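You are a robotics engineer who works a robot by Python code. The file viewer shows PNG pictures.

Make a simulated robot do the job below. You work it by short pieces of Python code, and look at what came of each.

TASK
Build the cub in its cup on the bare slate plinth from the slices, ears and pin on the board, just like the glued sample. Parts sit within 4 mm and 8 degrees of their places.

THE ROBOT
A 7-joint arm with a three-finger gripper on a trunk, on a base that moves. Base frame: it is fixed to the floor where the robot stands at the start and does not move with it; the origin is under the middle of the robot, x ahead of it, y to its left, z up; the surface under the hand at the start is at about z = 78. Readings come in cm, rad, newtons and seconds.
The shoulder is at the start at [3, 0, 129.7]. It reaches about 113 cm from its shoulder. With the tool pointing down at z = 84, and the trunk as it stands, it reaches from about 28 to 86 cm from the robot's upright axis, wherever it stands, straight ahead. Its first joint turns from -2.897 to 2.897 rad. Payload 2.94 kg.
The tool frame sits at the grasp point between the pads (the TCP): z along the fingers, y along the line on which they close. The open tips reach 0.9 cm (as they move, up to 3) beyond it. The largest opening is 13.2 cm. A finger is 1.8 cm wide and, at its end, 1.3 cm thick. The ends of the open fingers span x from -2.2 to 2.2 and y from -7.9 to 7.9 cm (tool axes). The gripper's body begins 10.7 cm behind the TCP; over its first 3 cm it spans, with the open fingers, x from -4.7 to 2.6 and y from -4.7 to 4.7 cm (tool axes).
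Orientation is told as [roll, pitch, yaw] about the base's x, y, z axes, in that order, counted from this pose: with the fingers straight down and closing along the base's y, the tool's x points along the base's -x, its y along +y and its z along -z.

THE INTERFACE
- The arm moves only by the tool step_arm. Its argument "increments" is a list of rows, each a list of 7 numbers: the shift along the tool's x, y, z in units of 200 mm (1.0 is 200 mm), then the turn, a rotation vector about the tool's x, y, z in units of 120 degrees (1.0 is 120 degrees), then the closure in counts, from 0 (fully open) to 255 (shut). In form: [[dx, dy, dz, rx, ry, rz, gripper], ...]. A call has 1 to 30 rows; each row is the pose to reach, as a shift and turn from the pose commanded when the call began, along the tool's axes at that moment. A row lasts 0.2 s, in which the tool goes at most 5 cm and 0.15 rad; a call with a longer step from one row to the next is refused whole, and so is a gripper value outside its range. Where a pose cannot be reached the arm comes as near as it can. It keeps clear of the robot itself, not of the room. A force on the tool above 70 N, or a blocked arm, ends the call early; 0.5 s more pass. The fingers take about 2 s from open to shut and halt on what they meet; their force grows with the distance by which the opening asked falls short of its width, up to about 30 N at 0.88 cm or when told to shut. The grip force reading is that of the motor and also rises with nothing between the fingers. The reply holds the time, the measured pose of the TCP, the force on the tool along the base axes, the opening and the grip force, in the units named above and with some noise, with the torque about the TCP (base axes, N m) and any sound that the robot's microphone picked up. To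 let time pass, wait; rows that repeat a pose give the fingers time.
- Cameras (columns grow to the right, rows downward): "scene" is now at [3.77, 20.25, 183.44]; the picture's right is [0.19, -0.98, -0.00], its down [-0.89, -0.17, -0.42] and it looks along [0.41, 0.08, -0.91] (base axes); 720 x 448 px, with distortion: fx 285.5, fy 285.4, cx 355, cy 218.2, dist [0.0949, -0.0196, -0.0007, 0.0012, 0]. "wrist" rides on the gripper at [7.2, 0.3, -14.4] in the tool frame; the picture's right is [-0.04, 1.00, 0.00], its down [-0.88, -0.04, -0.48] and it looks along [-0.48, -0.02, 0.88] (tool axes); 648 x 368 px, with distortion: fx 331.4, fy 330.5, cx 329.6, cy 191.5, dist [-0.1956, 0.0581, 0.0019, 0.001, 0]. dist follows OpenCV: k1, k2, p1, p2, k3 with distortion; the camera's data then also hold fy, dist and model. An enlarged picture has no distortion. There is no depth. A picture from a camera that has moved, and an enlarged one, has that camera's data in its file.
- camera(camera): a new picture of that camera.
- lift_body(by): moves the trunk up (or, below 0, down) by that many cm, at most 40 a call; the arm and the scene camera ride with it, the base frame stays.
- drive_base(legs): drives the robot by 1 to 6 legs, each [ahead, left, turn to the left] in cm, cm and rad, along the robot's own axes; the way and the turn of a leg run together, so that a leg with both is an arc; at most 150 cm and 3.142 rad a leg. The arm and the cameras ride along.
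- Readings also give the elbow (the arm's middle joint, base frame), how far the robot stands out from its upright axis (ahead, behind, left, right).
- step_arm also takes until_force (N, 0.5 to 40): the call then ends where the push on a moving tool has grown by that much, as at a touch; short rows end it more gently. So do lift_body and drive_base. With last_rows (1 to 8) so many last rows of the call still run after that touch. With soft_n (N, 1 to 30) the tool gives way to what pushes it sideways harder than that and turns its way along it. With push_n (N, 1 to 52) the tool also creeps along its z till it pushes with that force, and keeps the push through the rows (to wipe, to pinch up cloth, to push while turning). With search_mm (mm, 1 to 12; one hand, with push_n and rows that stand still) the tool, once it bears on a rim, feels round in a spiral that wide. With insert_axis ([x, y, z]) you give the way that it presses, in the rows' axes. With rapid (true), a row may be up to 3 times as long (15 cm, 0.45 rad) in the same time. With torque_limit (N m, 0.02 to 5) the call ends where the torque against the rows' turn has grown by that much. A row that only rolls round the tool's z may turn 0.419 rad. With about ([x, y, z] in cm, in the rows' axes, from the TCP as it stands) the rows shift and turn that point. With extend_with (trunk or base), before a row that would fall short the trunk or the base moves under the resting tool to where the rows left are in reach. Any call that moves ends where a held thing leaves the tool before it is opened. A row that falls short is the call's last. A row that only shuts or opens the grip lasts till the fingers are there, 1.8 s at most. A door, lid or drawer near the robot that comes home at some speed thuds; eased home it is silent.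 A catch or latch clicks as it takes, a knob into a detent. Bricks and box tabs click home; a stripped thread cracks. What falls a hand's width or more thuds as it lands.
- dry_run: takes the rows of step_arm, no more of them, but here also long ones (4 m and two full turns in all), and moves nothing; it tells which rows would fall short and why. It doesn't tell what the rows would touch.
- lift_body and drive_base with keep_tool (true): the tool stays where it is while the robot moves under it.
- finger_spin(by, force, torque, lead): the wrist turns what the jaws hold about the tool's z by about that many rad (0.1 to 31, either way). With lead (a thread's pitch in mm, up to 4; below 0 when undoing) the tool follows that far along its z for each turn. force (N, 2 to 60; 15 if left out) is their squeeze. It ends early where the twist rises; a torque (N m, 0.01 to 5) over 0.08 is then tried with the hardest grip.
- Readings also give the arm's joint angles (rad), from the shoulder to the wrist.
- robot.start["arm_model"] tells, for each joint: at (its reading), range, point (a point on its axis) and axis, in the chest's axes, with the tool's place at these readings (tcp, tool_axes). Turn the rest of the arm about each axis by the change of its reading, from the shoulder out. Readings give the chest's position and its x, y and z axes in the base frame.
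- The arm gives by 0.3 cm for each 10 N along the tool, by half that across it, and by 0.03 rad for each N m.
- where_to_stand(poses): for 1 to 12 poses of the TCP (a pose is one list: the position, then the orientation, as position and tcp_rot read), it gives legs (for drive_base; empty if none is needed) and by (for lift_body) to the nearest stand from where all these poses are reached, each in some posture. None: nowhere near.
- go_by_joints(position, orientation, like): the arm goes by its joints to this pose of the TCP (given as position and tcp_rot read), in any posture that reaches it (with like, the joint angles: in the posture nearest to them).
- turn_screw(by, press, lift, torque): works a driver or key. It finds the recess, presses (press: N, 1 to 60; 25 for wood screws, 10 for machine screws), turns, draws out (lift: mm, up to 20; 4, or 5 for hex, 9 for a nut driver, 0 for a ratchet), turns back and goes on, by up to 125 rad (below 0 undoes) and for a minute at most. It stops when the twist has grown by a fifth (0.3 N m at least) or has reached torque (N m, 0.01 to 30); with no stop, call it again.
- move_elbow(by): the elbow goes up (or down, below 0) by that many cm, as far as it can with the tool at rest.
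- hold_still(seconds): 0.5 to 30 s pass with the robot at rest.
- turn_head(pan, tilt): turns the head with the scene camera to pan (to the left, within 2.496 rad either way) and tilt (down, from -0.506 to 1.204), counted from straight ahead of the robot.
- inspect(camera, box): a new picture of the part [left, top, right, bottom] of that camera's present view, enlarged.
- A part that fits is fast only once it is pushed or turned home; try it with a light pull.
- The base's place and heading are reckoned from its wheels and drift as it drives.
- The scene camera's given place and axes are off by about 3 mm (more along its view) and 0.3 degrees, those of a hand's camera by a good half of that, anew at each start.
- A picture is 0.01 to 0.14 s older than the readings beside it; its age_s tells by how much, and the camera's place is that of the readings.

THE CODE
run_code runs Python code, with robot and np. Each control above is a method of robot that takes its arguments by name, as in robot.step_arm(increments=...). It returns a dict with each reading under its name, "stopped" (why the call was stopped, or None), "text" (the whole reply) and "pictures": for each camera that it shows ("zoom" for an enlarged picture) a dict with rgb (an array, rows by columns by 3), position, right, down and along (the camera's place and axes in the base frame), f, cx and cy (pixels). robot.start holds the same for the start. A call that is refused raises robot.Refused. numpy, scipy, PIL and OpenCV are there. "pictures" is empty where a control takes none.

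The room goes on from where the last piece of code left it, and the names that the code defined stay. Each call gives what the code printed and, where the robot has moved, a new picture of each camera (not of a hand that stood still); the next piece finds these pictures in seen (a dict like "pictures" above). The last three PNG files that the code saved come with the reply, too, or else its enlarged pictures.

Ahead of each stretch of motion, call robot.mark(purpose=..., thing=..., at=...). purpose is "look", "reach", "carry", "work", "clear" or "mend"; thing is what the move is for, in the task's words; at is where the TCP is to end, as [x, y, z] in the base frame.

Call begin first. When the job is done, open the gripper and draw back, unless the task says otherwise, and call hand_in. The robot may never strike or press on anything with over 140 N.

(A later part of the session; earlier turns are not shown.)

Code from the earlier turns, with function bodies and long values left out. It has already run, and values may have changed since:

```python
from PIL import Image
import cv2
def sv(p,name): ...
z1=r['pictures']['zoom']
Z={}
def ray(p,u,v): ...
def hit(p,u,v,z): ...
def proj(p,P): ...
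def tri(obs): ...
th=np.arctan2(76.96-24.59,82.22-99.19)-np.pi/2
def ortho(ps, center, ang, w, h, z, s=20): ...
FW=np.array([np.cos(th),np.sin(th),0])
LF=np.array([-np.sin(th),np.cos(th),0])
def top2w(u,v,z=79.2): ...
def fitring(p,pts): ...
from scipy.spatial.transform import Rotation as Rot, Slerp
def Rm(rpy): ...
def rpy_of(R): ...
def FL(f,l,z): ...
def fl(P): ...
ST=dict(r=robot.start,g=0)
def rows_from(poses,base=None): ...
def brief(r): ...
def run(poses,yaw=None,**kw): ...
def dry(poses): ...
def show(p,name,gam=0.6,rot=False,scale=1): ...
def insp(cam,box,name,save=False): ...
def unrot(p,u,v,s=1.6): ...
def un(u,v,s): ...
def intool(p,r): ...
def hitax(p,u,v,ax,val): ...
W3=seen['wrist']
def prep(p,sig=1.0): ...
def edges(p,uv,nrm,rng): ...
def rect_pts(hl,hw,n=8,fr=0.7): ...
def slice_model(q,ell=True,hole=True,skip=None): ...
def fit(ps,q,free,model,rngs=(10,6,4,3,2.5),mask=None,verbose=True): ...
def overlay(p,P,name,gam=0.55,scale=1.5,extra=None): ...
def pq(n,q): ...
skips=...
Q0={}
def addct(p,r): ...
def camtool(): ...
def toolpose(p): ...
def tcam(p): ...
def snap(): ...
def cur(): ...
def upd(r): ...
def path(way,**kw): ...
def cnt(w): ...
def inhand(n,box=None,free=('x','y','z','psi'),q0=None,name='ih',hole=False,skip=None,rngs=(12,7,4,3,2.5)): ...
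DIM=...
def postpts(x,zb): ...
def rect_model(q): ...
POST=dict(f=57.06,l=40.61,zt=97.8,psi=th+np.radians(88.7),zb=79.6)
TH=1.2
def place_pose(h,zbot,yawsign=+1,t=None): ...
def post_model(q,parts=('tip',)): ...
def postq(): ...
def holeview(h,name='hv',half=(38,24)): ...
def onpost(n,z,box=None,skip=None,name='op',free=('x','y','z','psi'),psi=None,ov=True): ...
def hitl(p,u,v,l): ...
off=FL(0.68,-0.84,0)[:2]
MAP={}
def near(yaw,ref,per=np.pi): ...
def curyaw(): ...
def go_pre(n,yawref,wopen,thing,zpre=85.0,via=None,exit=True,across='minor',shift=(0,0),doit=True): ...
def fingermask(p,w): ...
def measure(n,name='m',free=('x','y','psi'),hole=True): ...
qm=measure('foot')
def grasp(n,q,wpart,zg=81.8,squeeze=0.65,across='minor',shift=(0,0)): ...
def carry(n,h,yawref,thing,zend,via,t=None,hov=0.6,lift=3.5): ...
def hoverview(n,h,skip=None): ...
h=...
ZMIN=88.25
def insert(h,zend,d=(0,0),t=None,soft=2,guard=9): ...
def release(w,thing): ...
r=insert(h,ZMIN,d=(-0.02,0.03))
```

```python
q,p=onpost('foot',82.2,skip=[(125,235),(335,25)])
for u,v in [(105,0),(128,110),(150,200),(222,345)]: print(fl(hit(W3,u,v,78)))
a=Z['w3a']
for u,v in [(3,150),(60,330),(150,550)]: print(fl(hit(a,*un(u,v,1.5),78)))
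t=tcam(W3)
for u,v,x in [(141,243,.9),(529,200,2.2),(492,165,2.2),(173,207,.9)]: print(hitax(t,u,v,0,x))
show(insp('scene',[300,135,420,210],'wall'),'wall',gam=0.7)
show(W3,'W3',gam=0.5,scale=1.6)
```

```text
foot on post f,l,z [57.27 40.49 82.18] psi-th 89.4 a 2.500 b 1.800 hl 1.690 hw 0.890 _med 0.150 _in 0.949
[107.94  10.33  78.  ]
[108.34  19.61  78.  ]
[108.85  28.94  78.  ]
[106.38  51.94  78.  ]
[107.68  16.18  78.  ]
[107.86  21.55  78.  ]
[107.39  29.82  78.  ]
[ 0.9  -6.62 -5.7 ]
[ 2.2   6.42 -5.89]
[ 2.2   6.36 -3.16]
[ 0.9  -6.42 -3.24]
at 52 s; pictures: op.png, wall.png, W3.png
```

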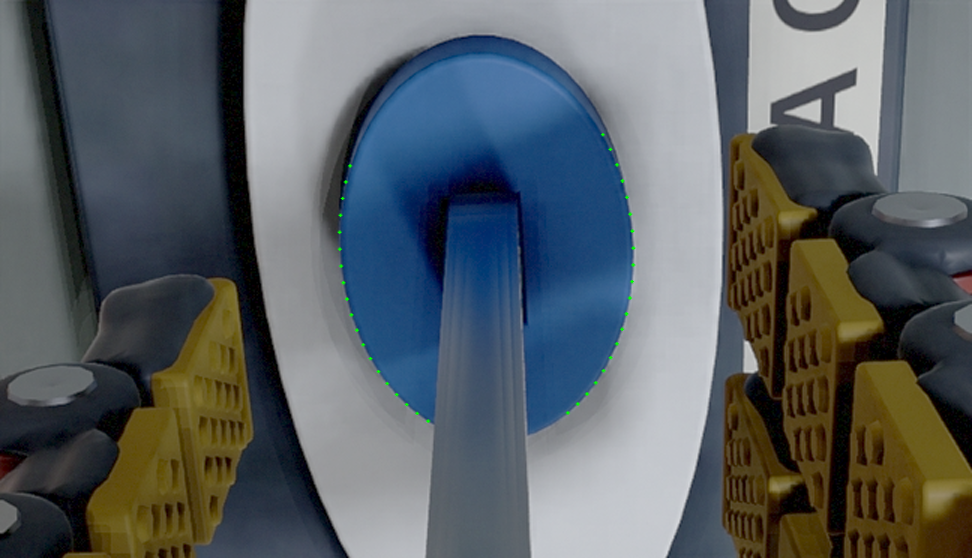

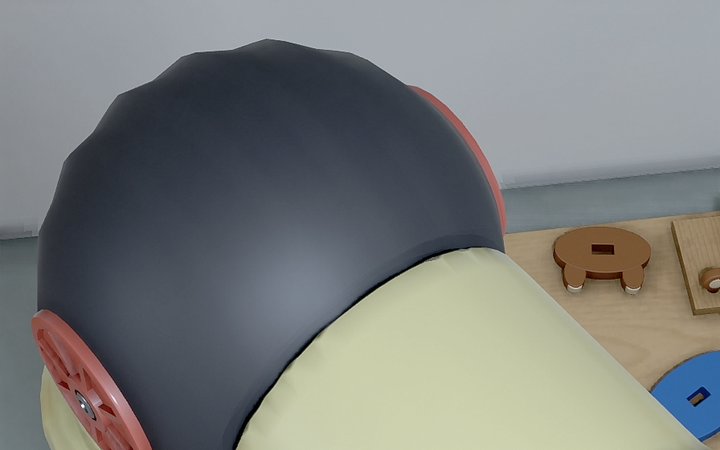

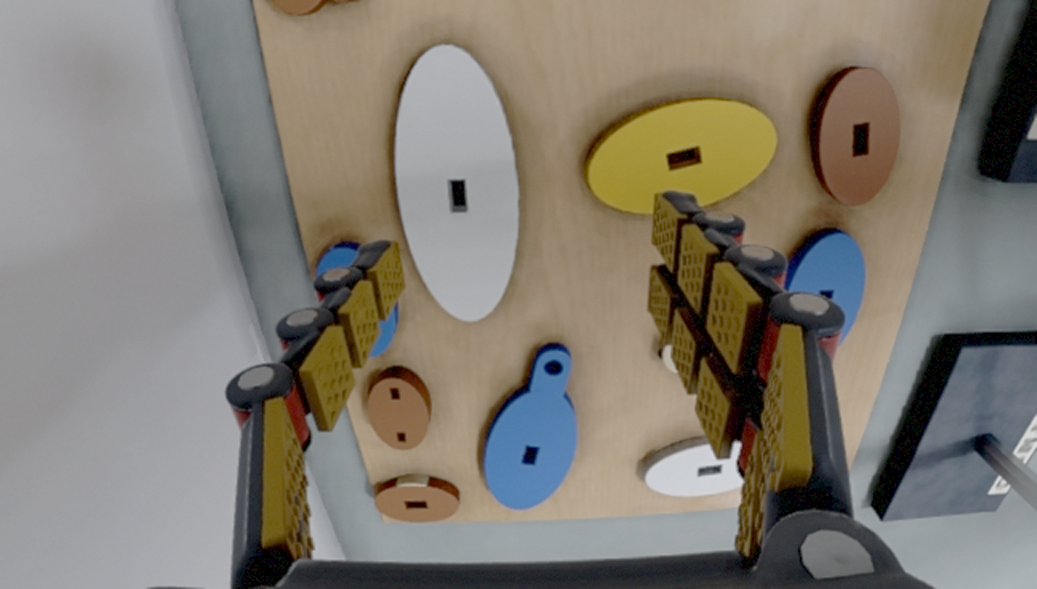

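```python
r=go_pre('blue2',90,6.0,'medium blue cup slice',via=[(FL(68,31.5,91),0.3),(FL(90,27.6,87.5),0.9)])
if r: qm=measure('blue2')
```

```text
t 55.6 pos [86.84 56.94 85.16] fl [100.16  27.4   85.16] rot [0.007, 0.002, 1.932] F [0.8, -0.1, 0.2] w 5.96 gf 0.1 stop None
  j [-0.417, 1.328, 0.307, 0.674, -0.002, 0.831, -1.518] elbow [ 66.43  24.09 137.03] trunk [-43.9, 10.1] ["joints allow a turn about the tool's z of: [4.538, -1.396]"]
err [-0.02  0.13  0.1 ]
blue2 f,l,z [100.16  27.21  79.82] psi-th -86.8 a 3.500 b 2.200 hl 1.690 hw 0.890 hx 0.000 hy 0.000 _med 0.310 _in 0.888
  moved from map [ 0.05 -0.05  0.  ] 0.3
at 56 s; pictures: scene, wrist, m.png
```

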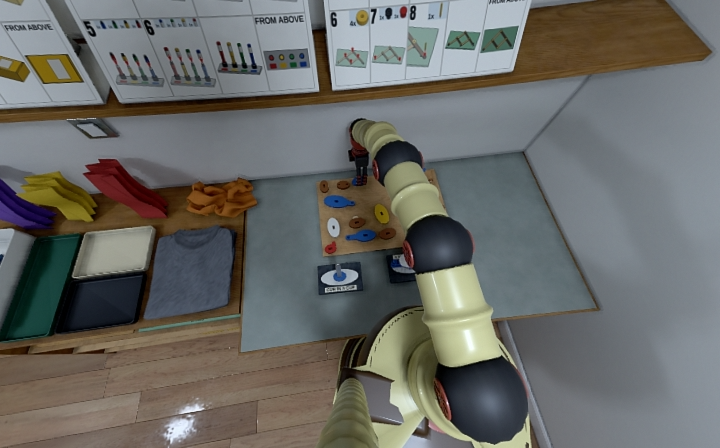

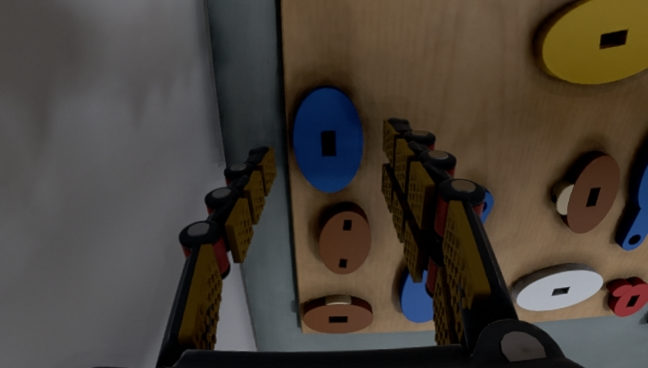

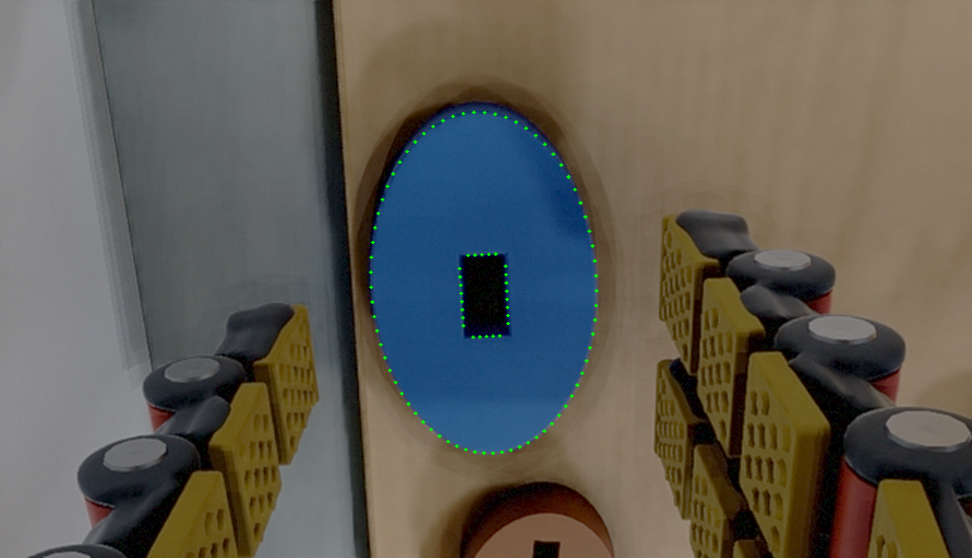

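```python
insp('wrist',[290,190,400,340],'crown1')
def carry(n,h,yawref,thing,zend,via,t=None,hov=0.6,lift=3.5,comp=(0.15,0)):
    t=TH if t is None else t
    yaw=near(POST['psi']+h['psi'],th+np.radians(yawref)); Rh=Rm([0,0,yaw])
    Ph0=FL(POST['f'],POST['l'],POST['zt']+hov)-Rh@np.array([h['x'],h['y'],h['z']+t]); Ph=Ph0+FL(comp[0],comp[1],0.05)
    P,R=cur(); y0=curyaw(); g=ST['g']
    way=[(P+[0,0,lift],[0,0,y0],g)]+[(V,[0,0,y0+fr*(yaw-y0)],g) for V,fr in via]
    d=way[-1][0]-Ph; d[2]=0; d/=np.linalg.norm(d)
    way+=[(Ph+d*9+[0,0,1.4],[0,0,yaw-0.06*(yaw-y0)],g),(Ph+d*1.5+[0,0,0.8],[0,0,yaw],g),(Ph,[0,0,yaw],g)]
    poses,yw=path(way)
    if len(poses)>30: poses,yw=path(way,vmax=4.6,wmax=0.145)
    r=robot.dry_run(increments=rows_from(poses))
    if 'every row is in reach' not in r['text']: print(len(poses),r['text']); return None
    robot.mark(purpose='carry',thing=thing,at=[float(Ph[0]),float(Ph[1]),float(zend)])
    r=run(poses,yw); ST['py']=yaw; print('err',fl(cur()[0]-Ph0),(rpy_of(cur()[1])-[0,0,near(yaw,rpy_of(cur()[1])[2],2*np.pi)]).round(4).tolist()); return r
if grasp('blue2',qm,4.4):
    h,p=inhand('blue2',hole=True); overlay(p,slice_model(h)[0],'ih')
    r=carry('blue2',h,90,'medium blue cup slice',ZMIN,via=[(FL(86,31,91.5),0.3)])
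    if r: h=hoverview('blue2',h)
```

```text
t 58.4 pos [86.98 56.75 81.89] fl [100.24  27.17  81.89] rot [-0.007, -0.002, 1.941] F [-0.2, -0.7, 0.8] w 4.35 gf 17.6 stop None
  j [-0.412, 1.41, 0.286, 0.618, 0.002, 0.813, -1.534] elbow [ 66.13  23.72 134.32] trunk [-43.9, 10.1] ["joints allow a turn about the tool's z of: [4.538, -1.396]"]
err [ 0.09 -0.19 -0.01]
in hand blue2 x 0.096 y -0.037 z 1.640 a 3.500 b 2.200 _med 1.451 _in 0.429 psi 0.26 rx,ry 0.00 0.00
t 62.0 pos [ 41.96  56.5  101.5 ] fl [ 57.33  40.81 101.5 ] rot [0.001, 0.003, 1.867] F [-0.1, 0.0, -0.6] w 4.35 gf 17.6 stop None
  j [-0.864, 0.197, 0.831, 1.864, -0.012, 0.248, -0.995] elbow [ 44.68  33.15 167.45] trunk [-43.9, 10.1] ["joints allow a turn about the tool's z of: [4.014, -1.92]"]
err [ 0.02  0.1  -0.17] [0.0009, 0.0036, 0.0008]
in hand blue2 x 0.109 y 0.002 z 1.640 a 3.500 b 2.200 _med 1.168 _in 0.510 psi 1.46 rx,ry 0.00 0.00
at 62 s; pictures: scene, wrist, ih.png, hv.png
```

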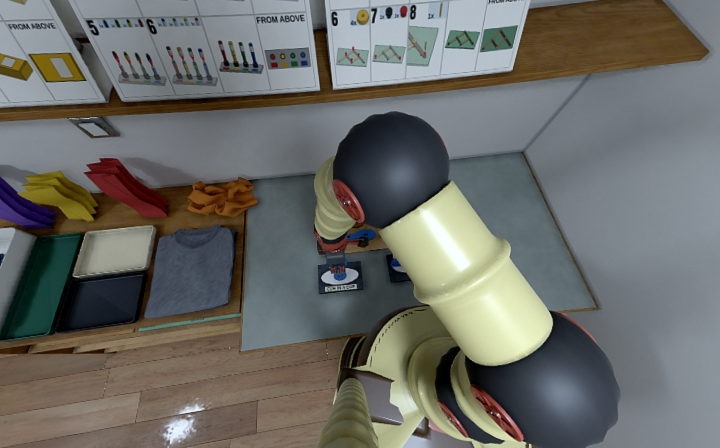

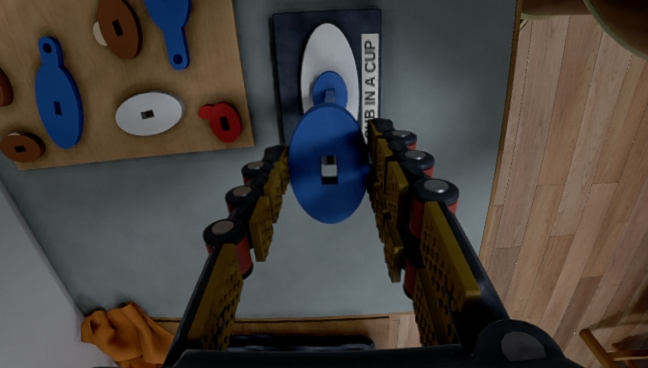

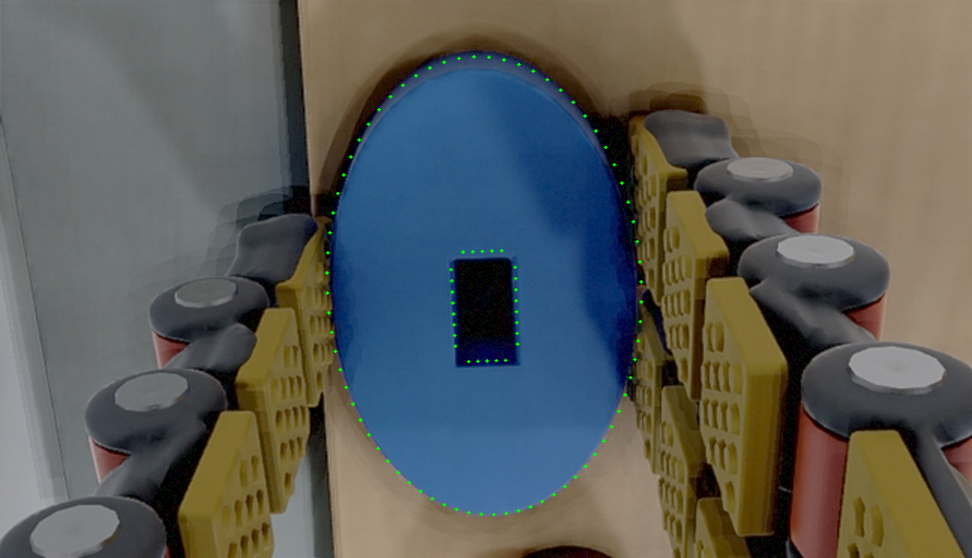

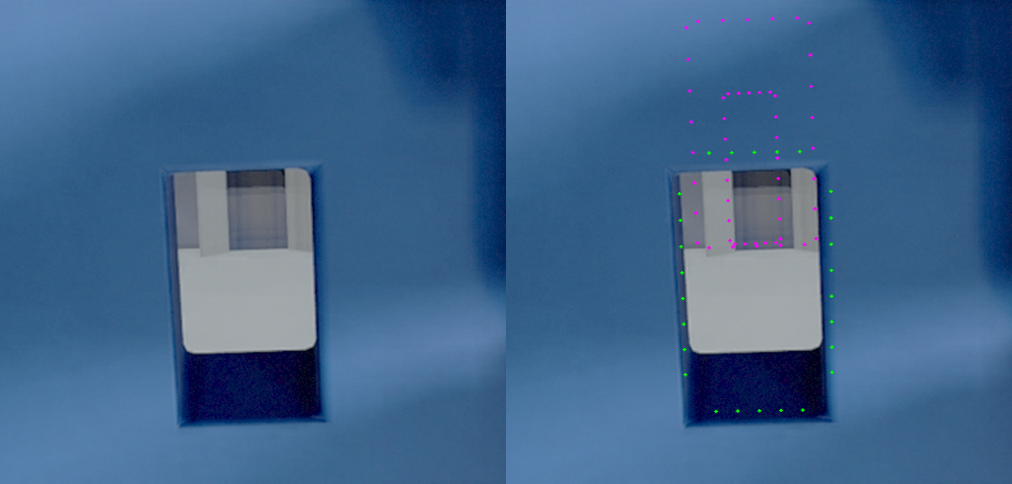

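```python
def inhand(n,q0=None,free=('x','y','psi'),name='ih',skip=None,rngs=(12,7,4,3,2.5),hole=True,ov=False):
    q=dict(a=DIM[n][0],b=DIM[n][1],hl=1.69,hw=0.89,x=0,y=-0.04,z=2.0,psi=0.)
    if q0: q.update(q0)
    c=np.degrees(-q['psi'])          # the end that faces the camera shows its side too: leave it out
    m=lambda qq:slice_model(qq,hole=hole,skip=[((c-55)%360,(c+55)%360)]+(skip or []))
    w=tcam(ST['w']); uv=proj(w,slice_model(q)[0]); lo=uv.min(0)-14; hi=uv.max(0)+14
    p=tcam(insp('wrist',[max(lo[0],0),max(lo[1],0),min(hi[0],648),min(hi[1],368)],name))
    q=fit([p],q,list(free),m,rngs=rngs)
    print('in hand',n,' '.join('%s %.3f'%(k,q[k]) for k in ('x','y','z','_med','_in')),'psi %.2f'%np.degrees(q['psi']))
    if ov: overlay(p,m(q)[0],name)
    return q,p
def hoverview(n,h,skip=None):
    h2,p=inhand(n,q0=h,skip=skip,rngs=(6,4,3,2.5),ov=True)
    holeview(h2,half=(40,27)); return h2
h=hoverview('blue2',dict(x=-0.15,y=-0.04,z=1.99,psi=0))
print(fl(cur()[0]))
```

```text
in hand blue2 x -0.134 y -0.058 z 1.990 _med 0.378 _in 0.811 psi 0.07
[ 57.26  40.78 101.37]
at 62 s; pictures: ih.png, hv.png
```

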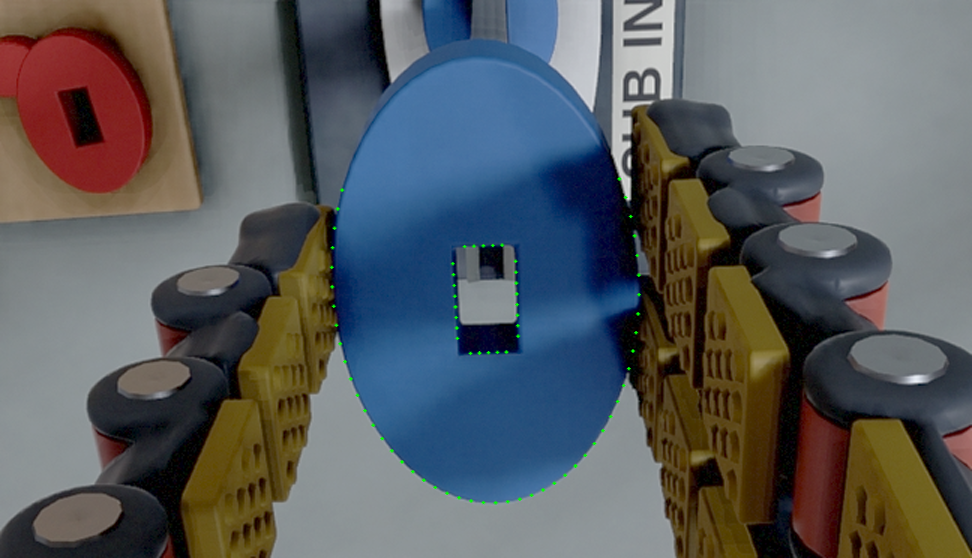

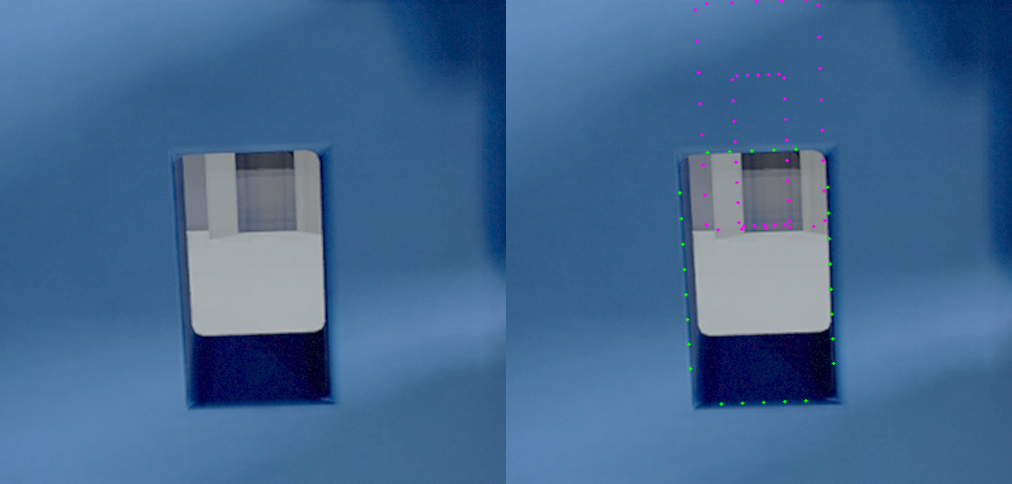

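```python
POST.update(f=57.25,l=40.61)
def insert(h,zend,d=(0,0),t=None,soft=2,guard=9):
    t=TH if t is None else t
    P,R=cur(); g=ST['g']; yaw=near(POST['psi']+h['psi'],ST['py'],np.pi/2); Rt=Rm([0,0,yaw])
    T=FL(POST['f']+d[0],POST['l']+d[1],0)-Rt@np.array([h['x'],h['y'],0]); print('correction',fl(np.r_[(T-P)[:2],0]))
    z0=P[2]; gap=z0-h['z']-t-POST['zt']; dz=[max(0.0,min(0.2,gap-0.3)),0.3,0.6,0.95,1.35,1.8]
    dz=[x for x in dz if x<z0-zend-0.2]
    n=max(1,int(np.ceil((z0-zend-dz[-1])/0.6))); dz+=list(np.linspace(dz[-1],z0-zend,n+1)[1:])
    poses=[(np.r_[T[:2],z0-x],Rt,g) for x in dz]
    r=run(poses,yaw,until_force=guard,soft_n=soft); Pn,Rn=cur()
    print('end',fl(Pn),'hole at',fl(Pn+Rn@[h['x'],h['y'],h['z']+t]),(rpy_of(Rn)-[0,0,near(yaw,rpy_of(Rn)[2],2*np.pi)]).round(4).tolist(),r['wrist_torque'])
    return r
SK=[(125,235),(335,25)]
r=insert(h,ZMIN)
if r['stopped'] is None:
    release(5.9,'medium blue cup slice')
    q,p=onpost('blue2',83.4,skip=SK)
```

```text
correction [-0.07 -0.3   0.  ]
t 68.1 pos [42.12 56.08 88.27] fl [57.36 40.37 88.27] rot [0.001, -0.006, 1.866] F [-1.1, -1.4, 0.6] w 4.35 gf 17.7 stop None
  j [-0.853, 0.478, 0.951, 1.653, 0.07, 0.054, -1.086] elbow [ 50.75  36.84 156.42] trunk [-43.9, 10.1] ["joints allow a turn about the tool's z of: [6.283, -4.712]"]
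end [57.23 40.33 88.37] hole at [57.28 40.48 85.18] [0.001, -0.0038, 0.004] [0.0, 0.03, 0.02]
t 69.9 pos [41.97 56.18 88.31] fl [57.24 40.51 88.31] rot [0.001, -0.006, 1.866] F [0.8, 0.1, -0.2] w 5.84 gf 0.1 stop None
  j [-0.855, 0.482, 0.949, 1.651, 0.065, 0.056, -1.079] elbow [ 50.86  36.73 156.62] trunk [-43.9, 10.1] ['mean force: [0.07, -0.57, -0.15]', "joints allow a turn about the tool's z of: [6.283, -4.712]"]
blue2 on post f,l,z [57.25 40.59 83.17] psi-th 89.1 a 3.500 b 2.200 hl 1.690 hw 0.890 _med 0.108 _in 0.974
at 70 s; pictures: scene, wrist, op.png
```

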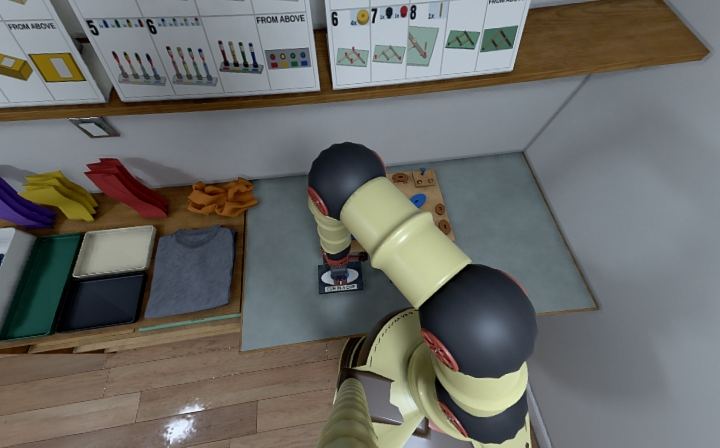

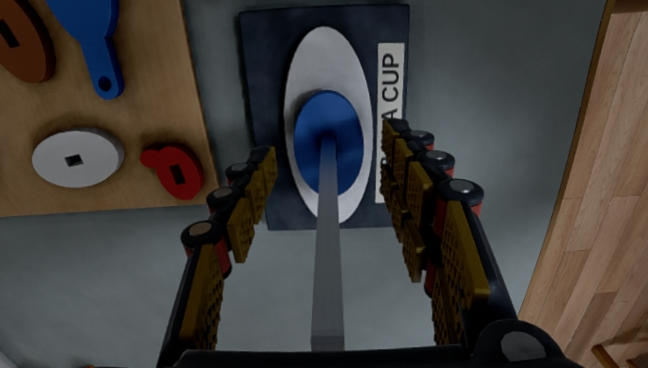

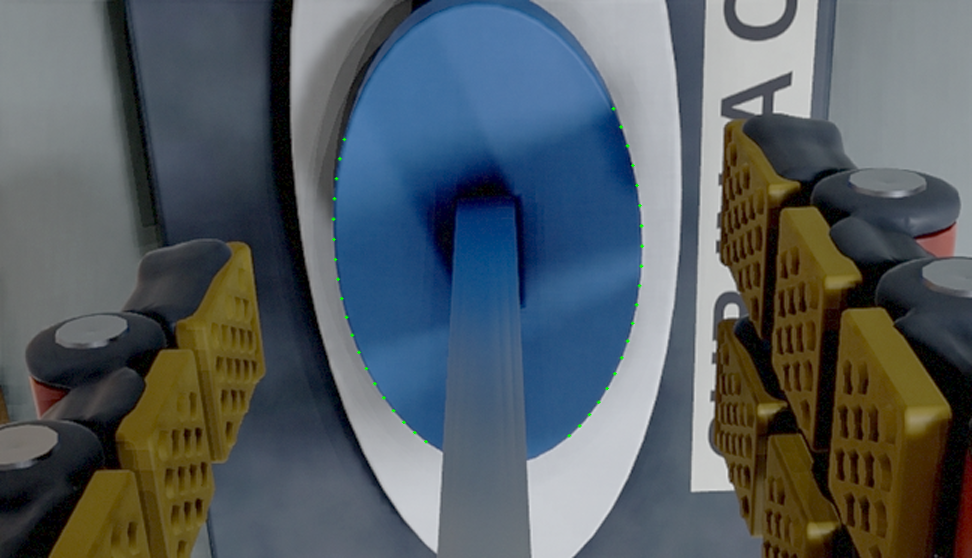

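```python
EXTRA=dict(hlong=[(-5.9,0,2.5,1.3)],hshort=[(6.7,0,1.7,1.3)],paws=[(-2.2,-2.4,.8,1.3),(2.2,-2.4,.8,1.3)],red=[(1.7,1.9,.8,1.1)],muzzle=[(0,2.3,1.35,1.05)],belly=[(0,-1.8,1.3,.45)])
def outline(n):
    q=MAP[n]; t=np.linspace(0,2*np.pi,180); L=[np.c_[q['a']*np.cos(t),q['b']*np.sin(t)]]
    for x,y,a,b_ in EXTRA.get(n,[]):
        e=0.5 if n[0]=='h' else 1
        L.append(np.c_[x+a*np.sign(np.cos(t))*np.abs(np.cos(t))**e,y+b_*np.sign(np.sin(t))*np.abs(np.sin(t))**e])
    c,s=np.cos(q['psi']),np.sin(q['psi']); return np.vstack(L)@np.array([[c,s],[-s,c]])+[q['x'],q['y']]
ORDER=['saucer','foot','blue2','hlong','yellow','blue5','hshort','rim','paws','belly','red','brS','muzzle','eyes','brM','crown']
def clear(n,yawref,w,across='minor',shift=(0,0)):
    q=MAP[n]; yaw=near(q['psi']+(0 if across=='minor' else np.pi/2),th+np.radians(yawref)); R=Rm([0,0,yaw]); G=np.array([q['x'],q['y'],0])+R@[shift[0],shift[1],0]
    out=[]
    for m in ORDER[ORDER.index(n):]+['spare']:
        T=(np.c_[outline(m),np.zeros(len(outline(m)))]-G)@R
        for nm,x0,x1,y0,y1 in (('thumb',-.9,.9,-w/2-1.35,-w/2),('pair',-2.2,2.2,w/2,w/2+1.35)):
            d=np.hypot(np.maximum(0,np.maximum(x0-T[:,0],T[:,0]-x1)),np.maximum(0,np.maximum(y0-T[:,1],T[:,1]-y1))).min()
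            if d<1.2: out.append('%s-%s %.2f'%(nm,m,d))
    print(n,'yaw %.0f'%np.degrees(yaw-th),'w',w,across,out)
for n in ORDER[3:]:
    y=np.degrees(MAP[n]['psi']-th)
    for yr in (y,y+180): clear(n,yr,round(2*DIM[n][1]+1.2,1))
im=ortho([z1,Z['b1'],Z['b2'],Z['b3'],Z['b4']],[73,45],th,58,40,79.8,s=18)
for n in ORDER:
    for P in outline(n)[::2]-off:
        d=np.r_[P-[73,45],0]; cv2.circle(im,(int((29-d@LF)*18),int((20-d@FW)*18)),1,(0,255,0),-1)
Image.fromarray(im).save('top.png')
```

```text
hlong yaw -90 w 6.2 minor ['thumb-hlong 0.60', 'pair-hlong 0.60', 'pair-muzzle 0.00']
hlong yaw 90 w 6.2 minor ['thumb-hlong 0.60', 'pair-hlong 0.60', 'thumb-muzzle 0.07']
yellow yaw 13 w 6.6 minor ['thumb-yellow 0.60', 'pair-yellow 0.60']
yellow yaw 193 w 6.6 minor ['thumb-yellow 0.60', 'pair-yellow 0.60']
blue5 yaw -58 w 6.8 minor ['thumb-blue5 0.60', 'pair-blue5 0.60']
blue5 yaw 122 w 6.8 minor ['thumb-blue5 0.60', 'pair-blue5 0.60']
hshort yaw -104 w 7.0 minor ['thumb-hshort 0.60', 'pair-hshort 0.60']
hshort yaw 76 w 7.0 minor ['thumb-hshort 0.60', 'pair-hshort 0.60']
rim yaw -78 w 7.2 minor ['thumb-rim 0.60', 'pair-rim 0.60']
rim yaw 102 w 7.2 minor ['thumb-rim 0.60', 'pair-rim 0.60']
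paws yaw -98 w 5.4 minor ['thumb-paws 0.52', 'pair-paws 0.60']
paws yaw 82 w 5.4 minor ['thumb-paws 0.60', 'pair-paws 0.00']
belly yaw 1 w 5.2 minor ['thumb-belly 0.35', 'pair-belly 0.60']
belly yaw 181 w 5.2 minor ['thumb-belly 0.60', 'pair-belly 0.35']
red yaw -83 w 4.8 minor ['thumb-red 0.60', 'pair-red 0.00', 'pair-spare 0.88']
red yaw 97 w 4.8 minor ['thumb-red 0.08', 'pair-red 0.60']
brS yaw -11 w 5.2 minor ['thumb-brS 0.60', 'pair-brS 0.60']
brS yaw 169 w 5.2 minor ['thumb-brS 0.60', 'pair-brS 0.60']
muzzle yaw -83 w 5.6 minor ['thumb-muzzle 0.60', 'pair-muzzle 0.00']
muzzle yaw 97 w 5.6 minor ['thumb-muzzle 0.00', 'pair-muzzle 0.60']
eyes yaw -80 w 5.8 minor ['thumb-eyes 0.60', 'pair-eyes 0.60']
eyes yaw 100 w 5.8 minor ['thumb-eyes 0.60', 'pair-eyes 0.60']
brM yaw 1 w 5.6 minor ['thumb-brM 0.60', 'pair-brM 0.60']
brM yaw 181 w 5.6 minor ['thumb-brM 0.60', 'pair-brM 0.60']
crown yaw -94 w 5.0 minor ['thumb-crown 0.60', 'pair-crown 0.60']
crown yaw 86 w 5.0 minor ['thumb-crown 0.60', 'pair-crown 0.60']
at 70 s; pictures: top.png
```

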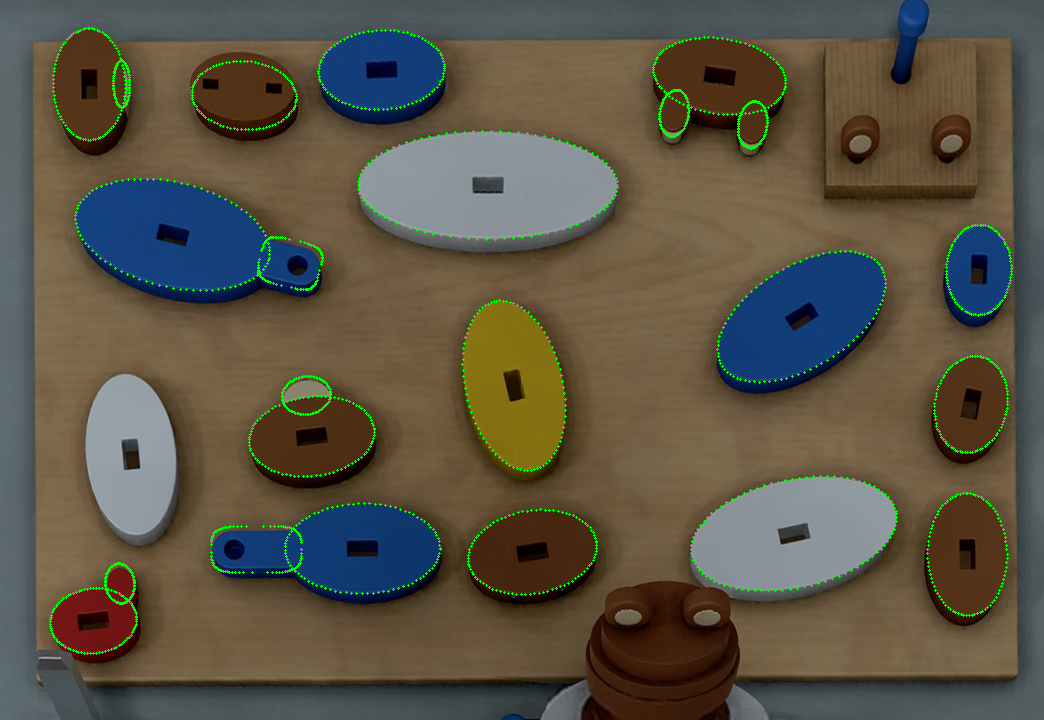

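```python
def measure(n,name='m',free=('x','y','psi'),hole=True):
    q=dict(MAP[n]); q.update(hl=1.69,hw=0.89)
    d=np.array(ST['w']['position'])[:2]-[q['x'],q['y']]; c=np.degrees(np.arctan2(d[1],d[0])-q['psi'])
    m=lambda qq:slice_model(qq,hole=hole,skip=[((c-50)%360,(c+50)%360)]+skips.get(n,[]))
    uv=proj(ST['w'],slice_model(q)[0]); lo=uv.min(0)-32; hi=uv.max(0)+32
    p=insp('wrist',[max(lo[0],0),max(lo[1],0),min(hi[0],648),min(hi[1],368)],name); p['_mask']=fingermask(p,ST['r']['gripper_width'])
    q=fit([p],q,list(free),m,rngs=(14,9,5,3,2.5)); pq(n,q); print('  moved from map',fl(np.array([q['x']-MAP[n]['x'],q['y']-MAP[n]['y'],0])),np.degrees(q['psi']-MAP[n]['psi']).round(1))
    overlay(p,m(q)[0],name); return q
skips['rim']=[]
clear('hlong',90,6.0,shift=(0,0.2))
r=go_pre('hlong',90,6.0,'blue slice with the long handle',via=[(FL(66,30.5,89),0.6)],shift=(0,0.2))
if r: qm=measure('hlong')
```

```text
hlong yaw 90 w 6.0 minor ['thumb-hlong 0.30', 'pair-hlong 0.70', 'thumb-muzzle 0.35']
t 72.2 pos [61.01 49.38 85.14] fl [73.26 28.17 85.14] rot [0.001, 0.005, 1.885] F [0.4, -0.5, 0.3] w 5.98 gf 0.0 stop None
  j [-0.48, 0.719, 0.789, 1.407, -0.009, 0.223, -1.398] elbow [ 59.75  25.76 151.58] trunk [-43.9, 10.1] ["joints allow a turn about the tool's z of: [4.363, -1.571]"]
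err [-0.13 -0.29  0.17]
hlong f,l,z [73.44 28.21 79.82] psi-th -89.4 a 4.300 b 2.500 hl 1.690 hw 0.890 hx 0.000 hy 0.000 _med 0.207 _in 0.968
  moved from map [-0.07 -0.1   0.  ] 0.2
at 72 s; pictures: scene, wrist, m.png
```

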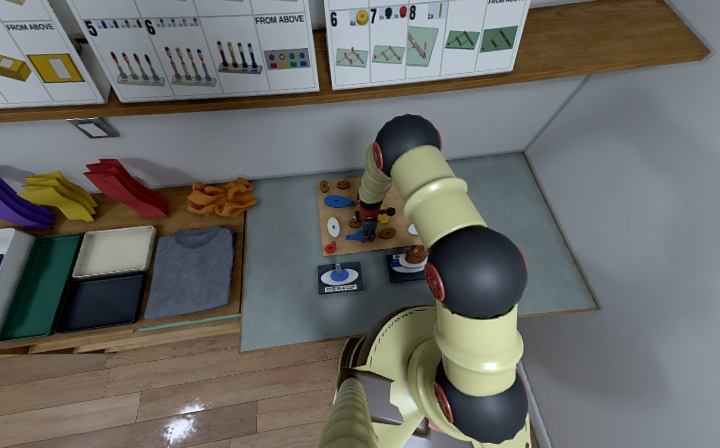

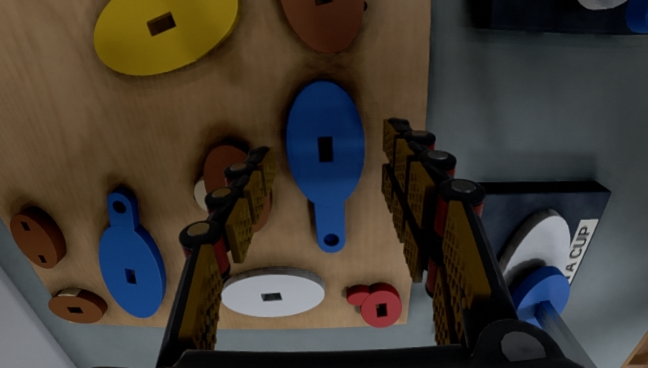

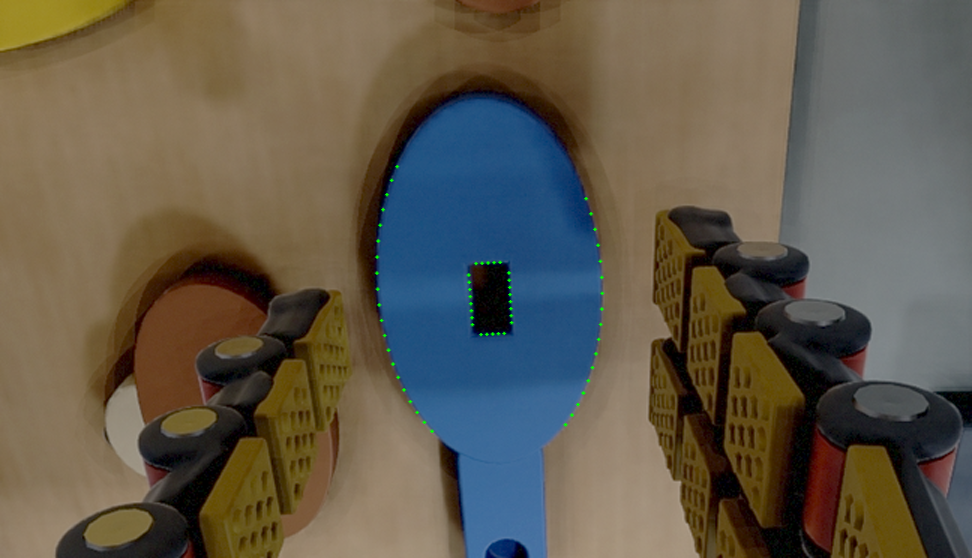

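```python
insp('wrist',[290,205,370,265],'hlonghole'); insp('wrist',[85,175,175,325],'hshort1')
def h_init(q):
    P,R=cur(); T=R.T@(np.array([q['x'],q['y'],q['z']])-P)
    return dict(x=T[0],y=-0.04,z=float(np.clip(T[2],1.9,2.1)),psi=0.)
if grasp('hlong',qm,5.0,shift=(0,0.15)):
    h,p=inhand('hlong',q0=h_init(qm),skip=[(145,215)])
    r=carry('hlong',h,-90,'blue slice with the long handle',ZMIN,via=[(FL(70.5,31,95),0.45)],hov=0.7,comp=(0.05,0))
    if r: h=hoverview('hlong',h,skip=[(145,215)])
```

```text
t 75.2 pos [61.19 49.89 81.79] fl [73.59 28.6  81.79] rot [-0.007, 0.001, 1.899] F [-1.0, 1.1, 2.1] w 4.95 gf 17.7 stop None
  j [-0.485, 0.799, 0.791, 1.347, 0.002, 0.192, -1.421] elbow [ 60.73  26.34 148.63] trunk [-43.9, 10.1] ["joints allow a turn about the tool's z of: [4.363, -1.571]"]
err [ 0.15  0.13 -0.03]
in hand hlong x 0.183 y -0.033 z 1.955 _med 0.535 _in 0.800 psi -0.11
28 would fall short: row 26, 27, 28 (row 26: joint 7 at its end (1 is at the shoulder); short by 0.7 cm and 1.187 rad; another posture of the arm reaches the last pose; with extend_with the robot looks for a place from which the rows are in reach)
at 75 s; pictures: scene, wrist, 144_zoom.png, 145_zoom.png, 148_zoom.png
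```

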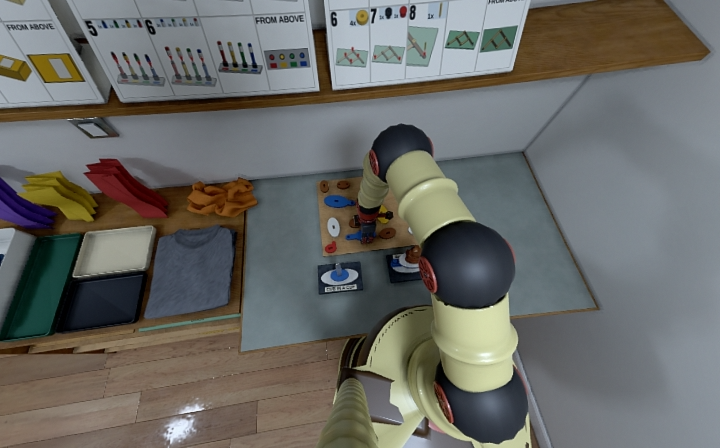

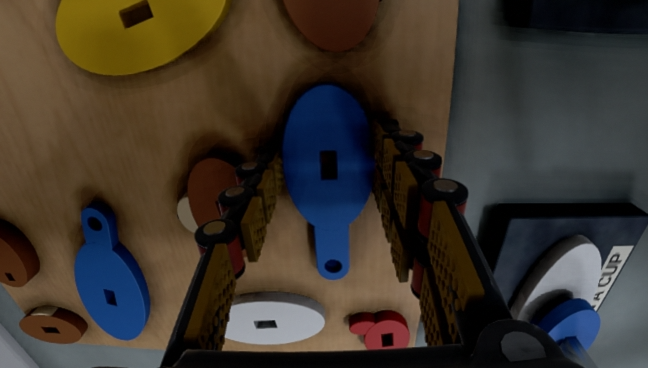

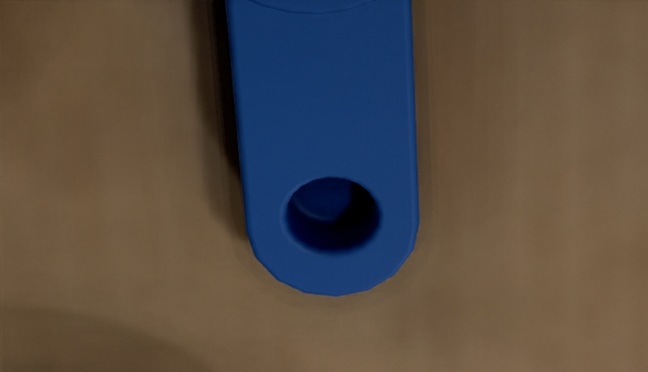

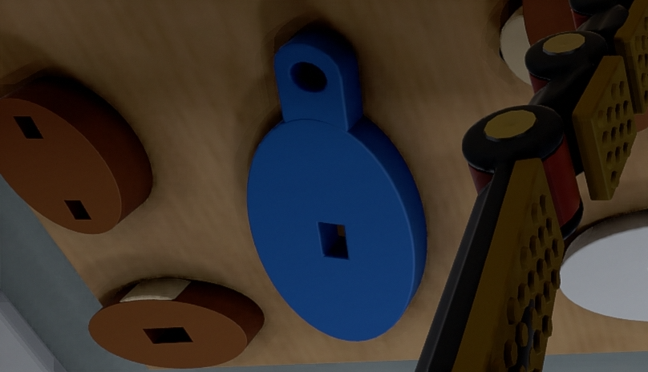

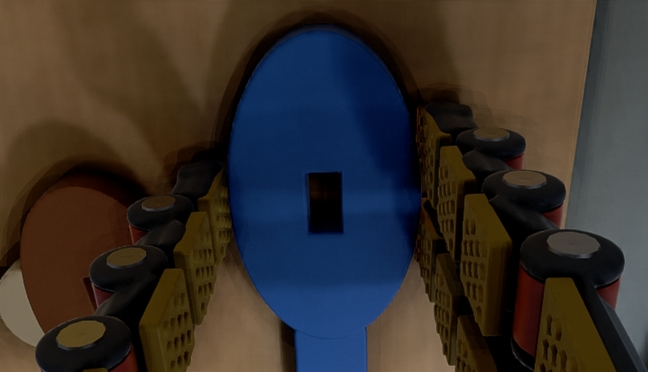

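```python
def rows_from(poses,base=None):
    p0,Rc=base if base is not None else cur()
    out=[]; prev=np.zeros(3)
    for p,R,g in poses:
        v=Rot.from_matrix(Rc.T@R).as_rotvec(); a=np.linalg.norm(v)
        if a>1e-6:
            alt=v*(a-2*np.pi)/a
            if np.linalg.norm(alt-prev)<np.linalg.norm(v-prev): v=alt
        prev=v
        out.append([float(x) for x in np.r_[Rc.T@(p-p0)/20,v/(2*np.pi/3)]]+[int(round(g))])
    return out
r=carry('hlong',h,-90,'blue slice with the long handle',ZMIN,via=[(FL(70.5,31,95),0.45)],hov=0.7,comp=(0.05,0))
if r: h=hoverview('hlong',h,skip=[(145,215)])
```

```text
t 81.3 pos [ 42.3   56.08 101.93] fl [ 57.53  40.31 101.93] rot [-0.001, 0.006, -1.281] F [0.1, 0.1, -0.5] w 4.95 gf 17.4 stop None
  j [-0.85, 0.195, 0.812, 1.887, 0.019, 0.241, 2.108] elbow [ 44.41  32.51 167.89] trunk [-43.9, 10.1] ["joints allow a turn about the tool's z of: [0.873, -5.061]"]
err [-0.02 -0.33 -0.08] [0.0005, 0.0057, -0.0017]
in hand hlong x 0.196 y -0.058 z 1.955 _med 0.444 _in 0.754 psi -0.21
at 81 s; pictures: scene, wrist, ih.png, hv.png
```

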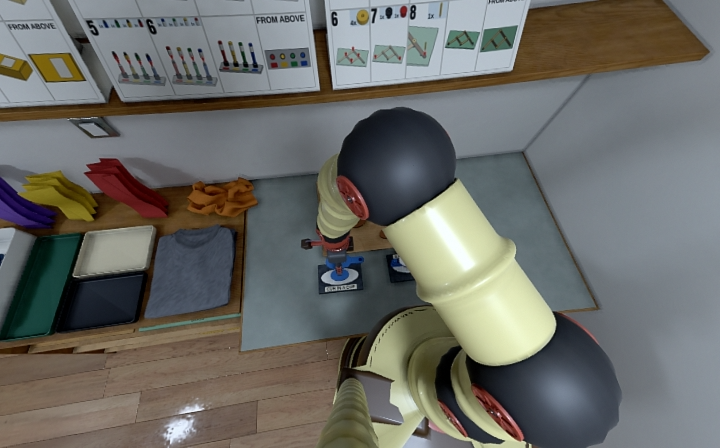

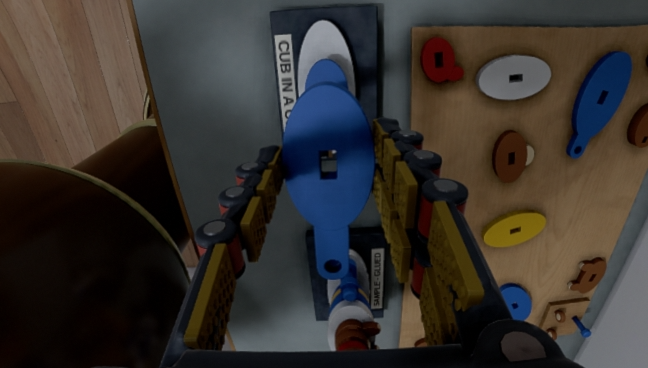

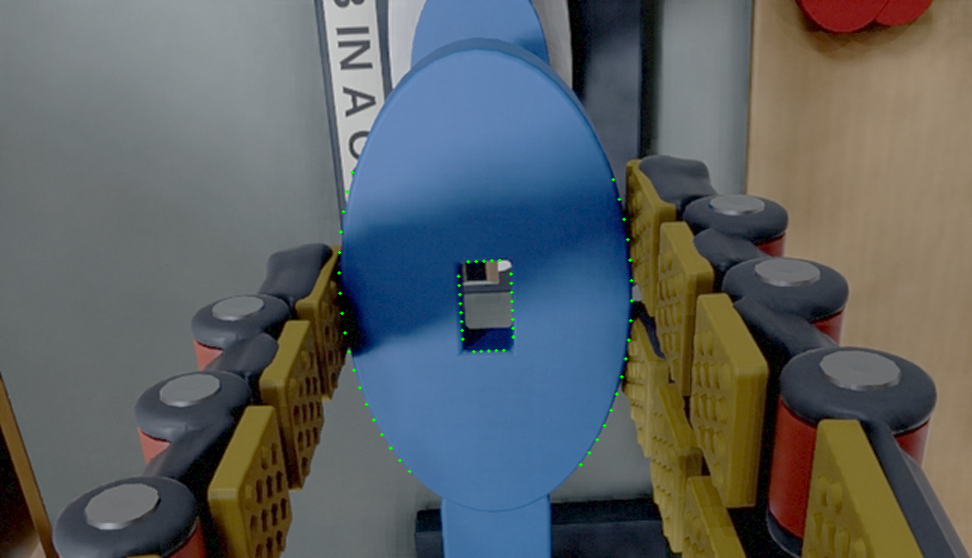

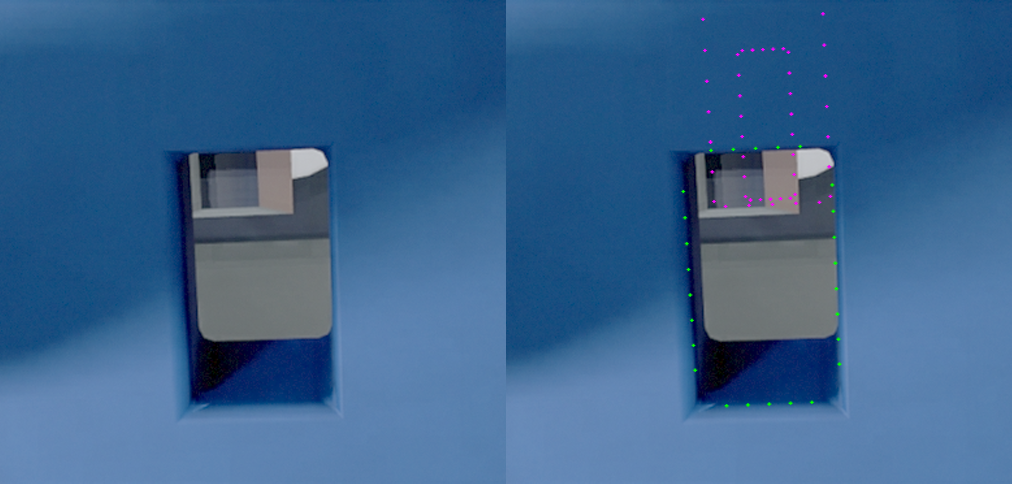

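```python
WS1=ST['w']
insp('wrist',[300,225,400,355],'sampleside',save=False)
DNEG=(-0.22,-0.07)
r=insert(h,ZMIN,d=DNEG)
if r['stopped'] is None:
    release(6.6,'blue slice with the long handle')
    q,p=onpost('hlong',84.6,skip=[(305,55),(145,215)])
    print(r['wrist_force'])
```

```text
correction [-0.18  0.24  0.  ]
t 87.6 pos [41.89 56.35 88.34] fl [57.22 40.69 88.34] rot [-0.001, -0.004, -1.281] F [-0.9, 1.5, -0.3] w 4.95 gf 17.3 stop None
  j [-0.862, 0.501, 0.922, 1.665, -0.021, 0.054, 2.161] elbow [ 51.36  37.07 156.77] trunk [-43.9, 10.1] ["joints allow a turn about the tool's z of: [3.665, -6.283]"]
end [57.19 40.42 88.29] hole at [57.13 40.6  85.14] [-0.0014, -0.0038, 0.0031] [0.02, 0.05, 0.02]
t 88.6 pos [41.91 56.33 88.38] fl [57.23 40.67 88.38] rot [-0.003, -0.004, -1.281] F [1.0, 0.5, 0.0] w 6.65 gf 0.1 stop None
  j [-0.862, 0.501, 0.922, 1.663, -0.028, 0.056, 2.166] elbow [ 51.36  37.07 156.77] trunk [-43.9, 10.1] ['mean force: [-0.19, 0.56, -0.06]', "joints allow a turn about the tool's z of: [3.665, -6.283]"]
hlong on post f,l,z [57.16 40.58 84.38] psi-th 89.4 a 4.300 b 2.500 hl 1.690 hw 0.890 _med 0.340 _in 0.765
[-0.9, 1.5, -0.3]
at 89 s; pictures: scene, wrist, op.png
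```

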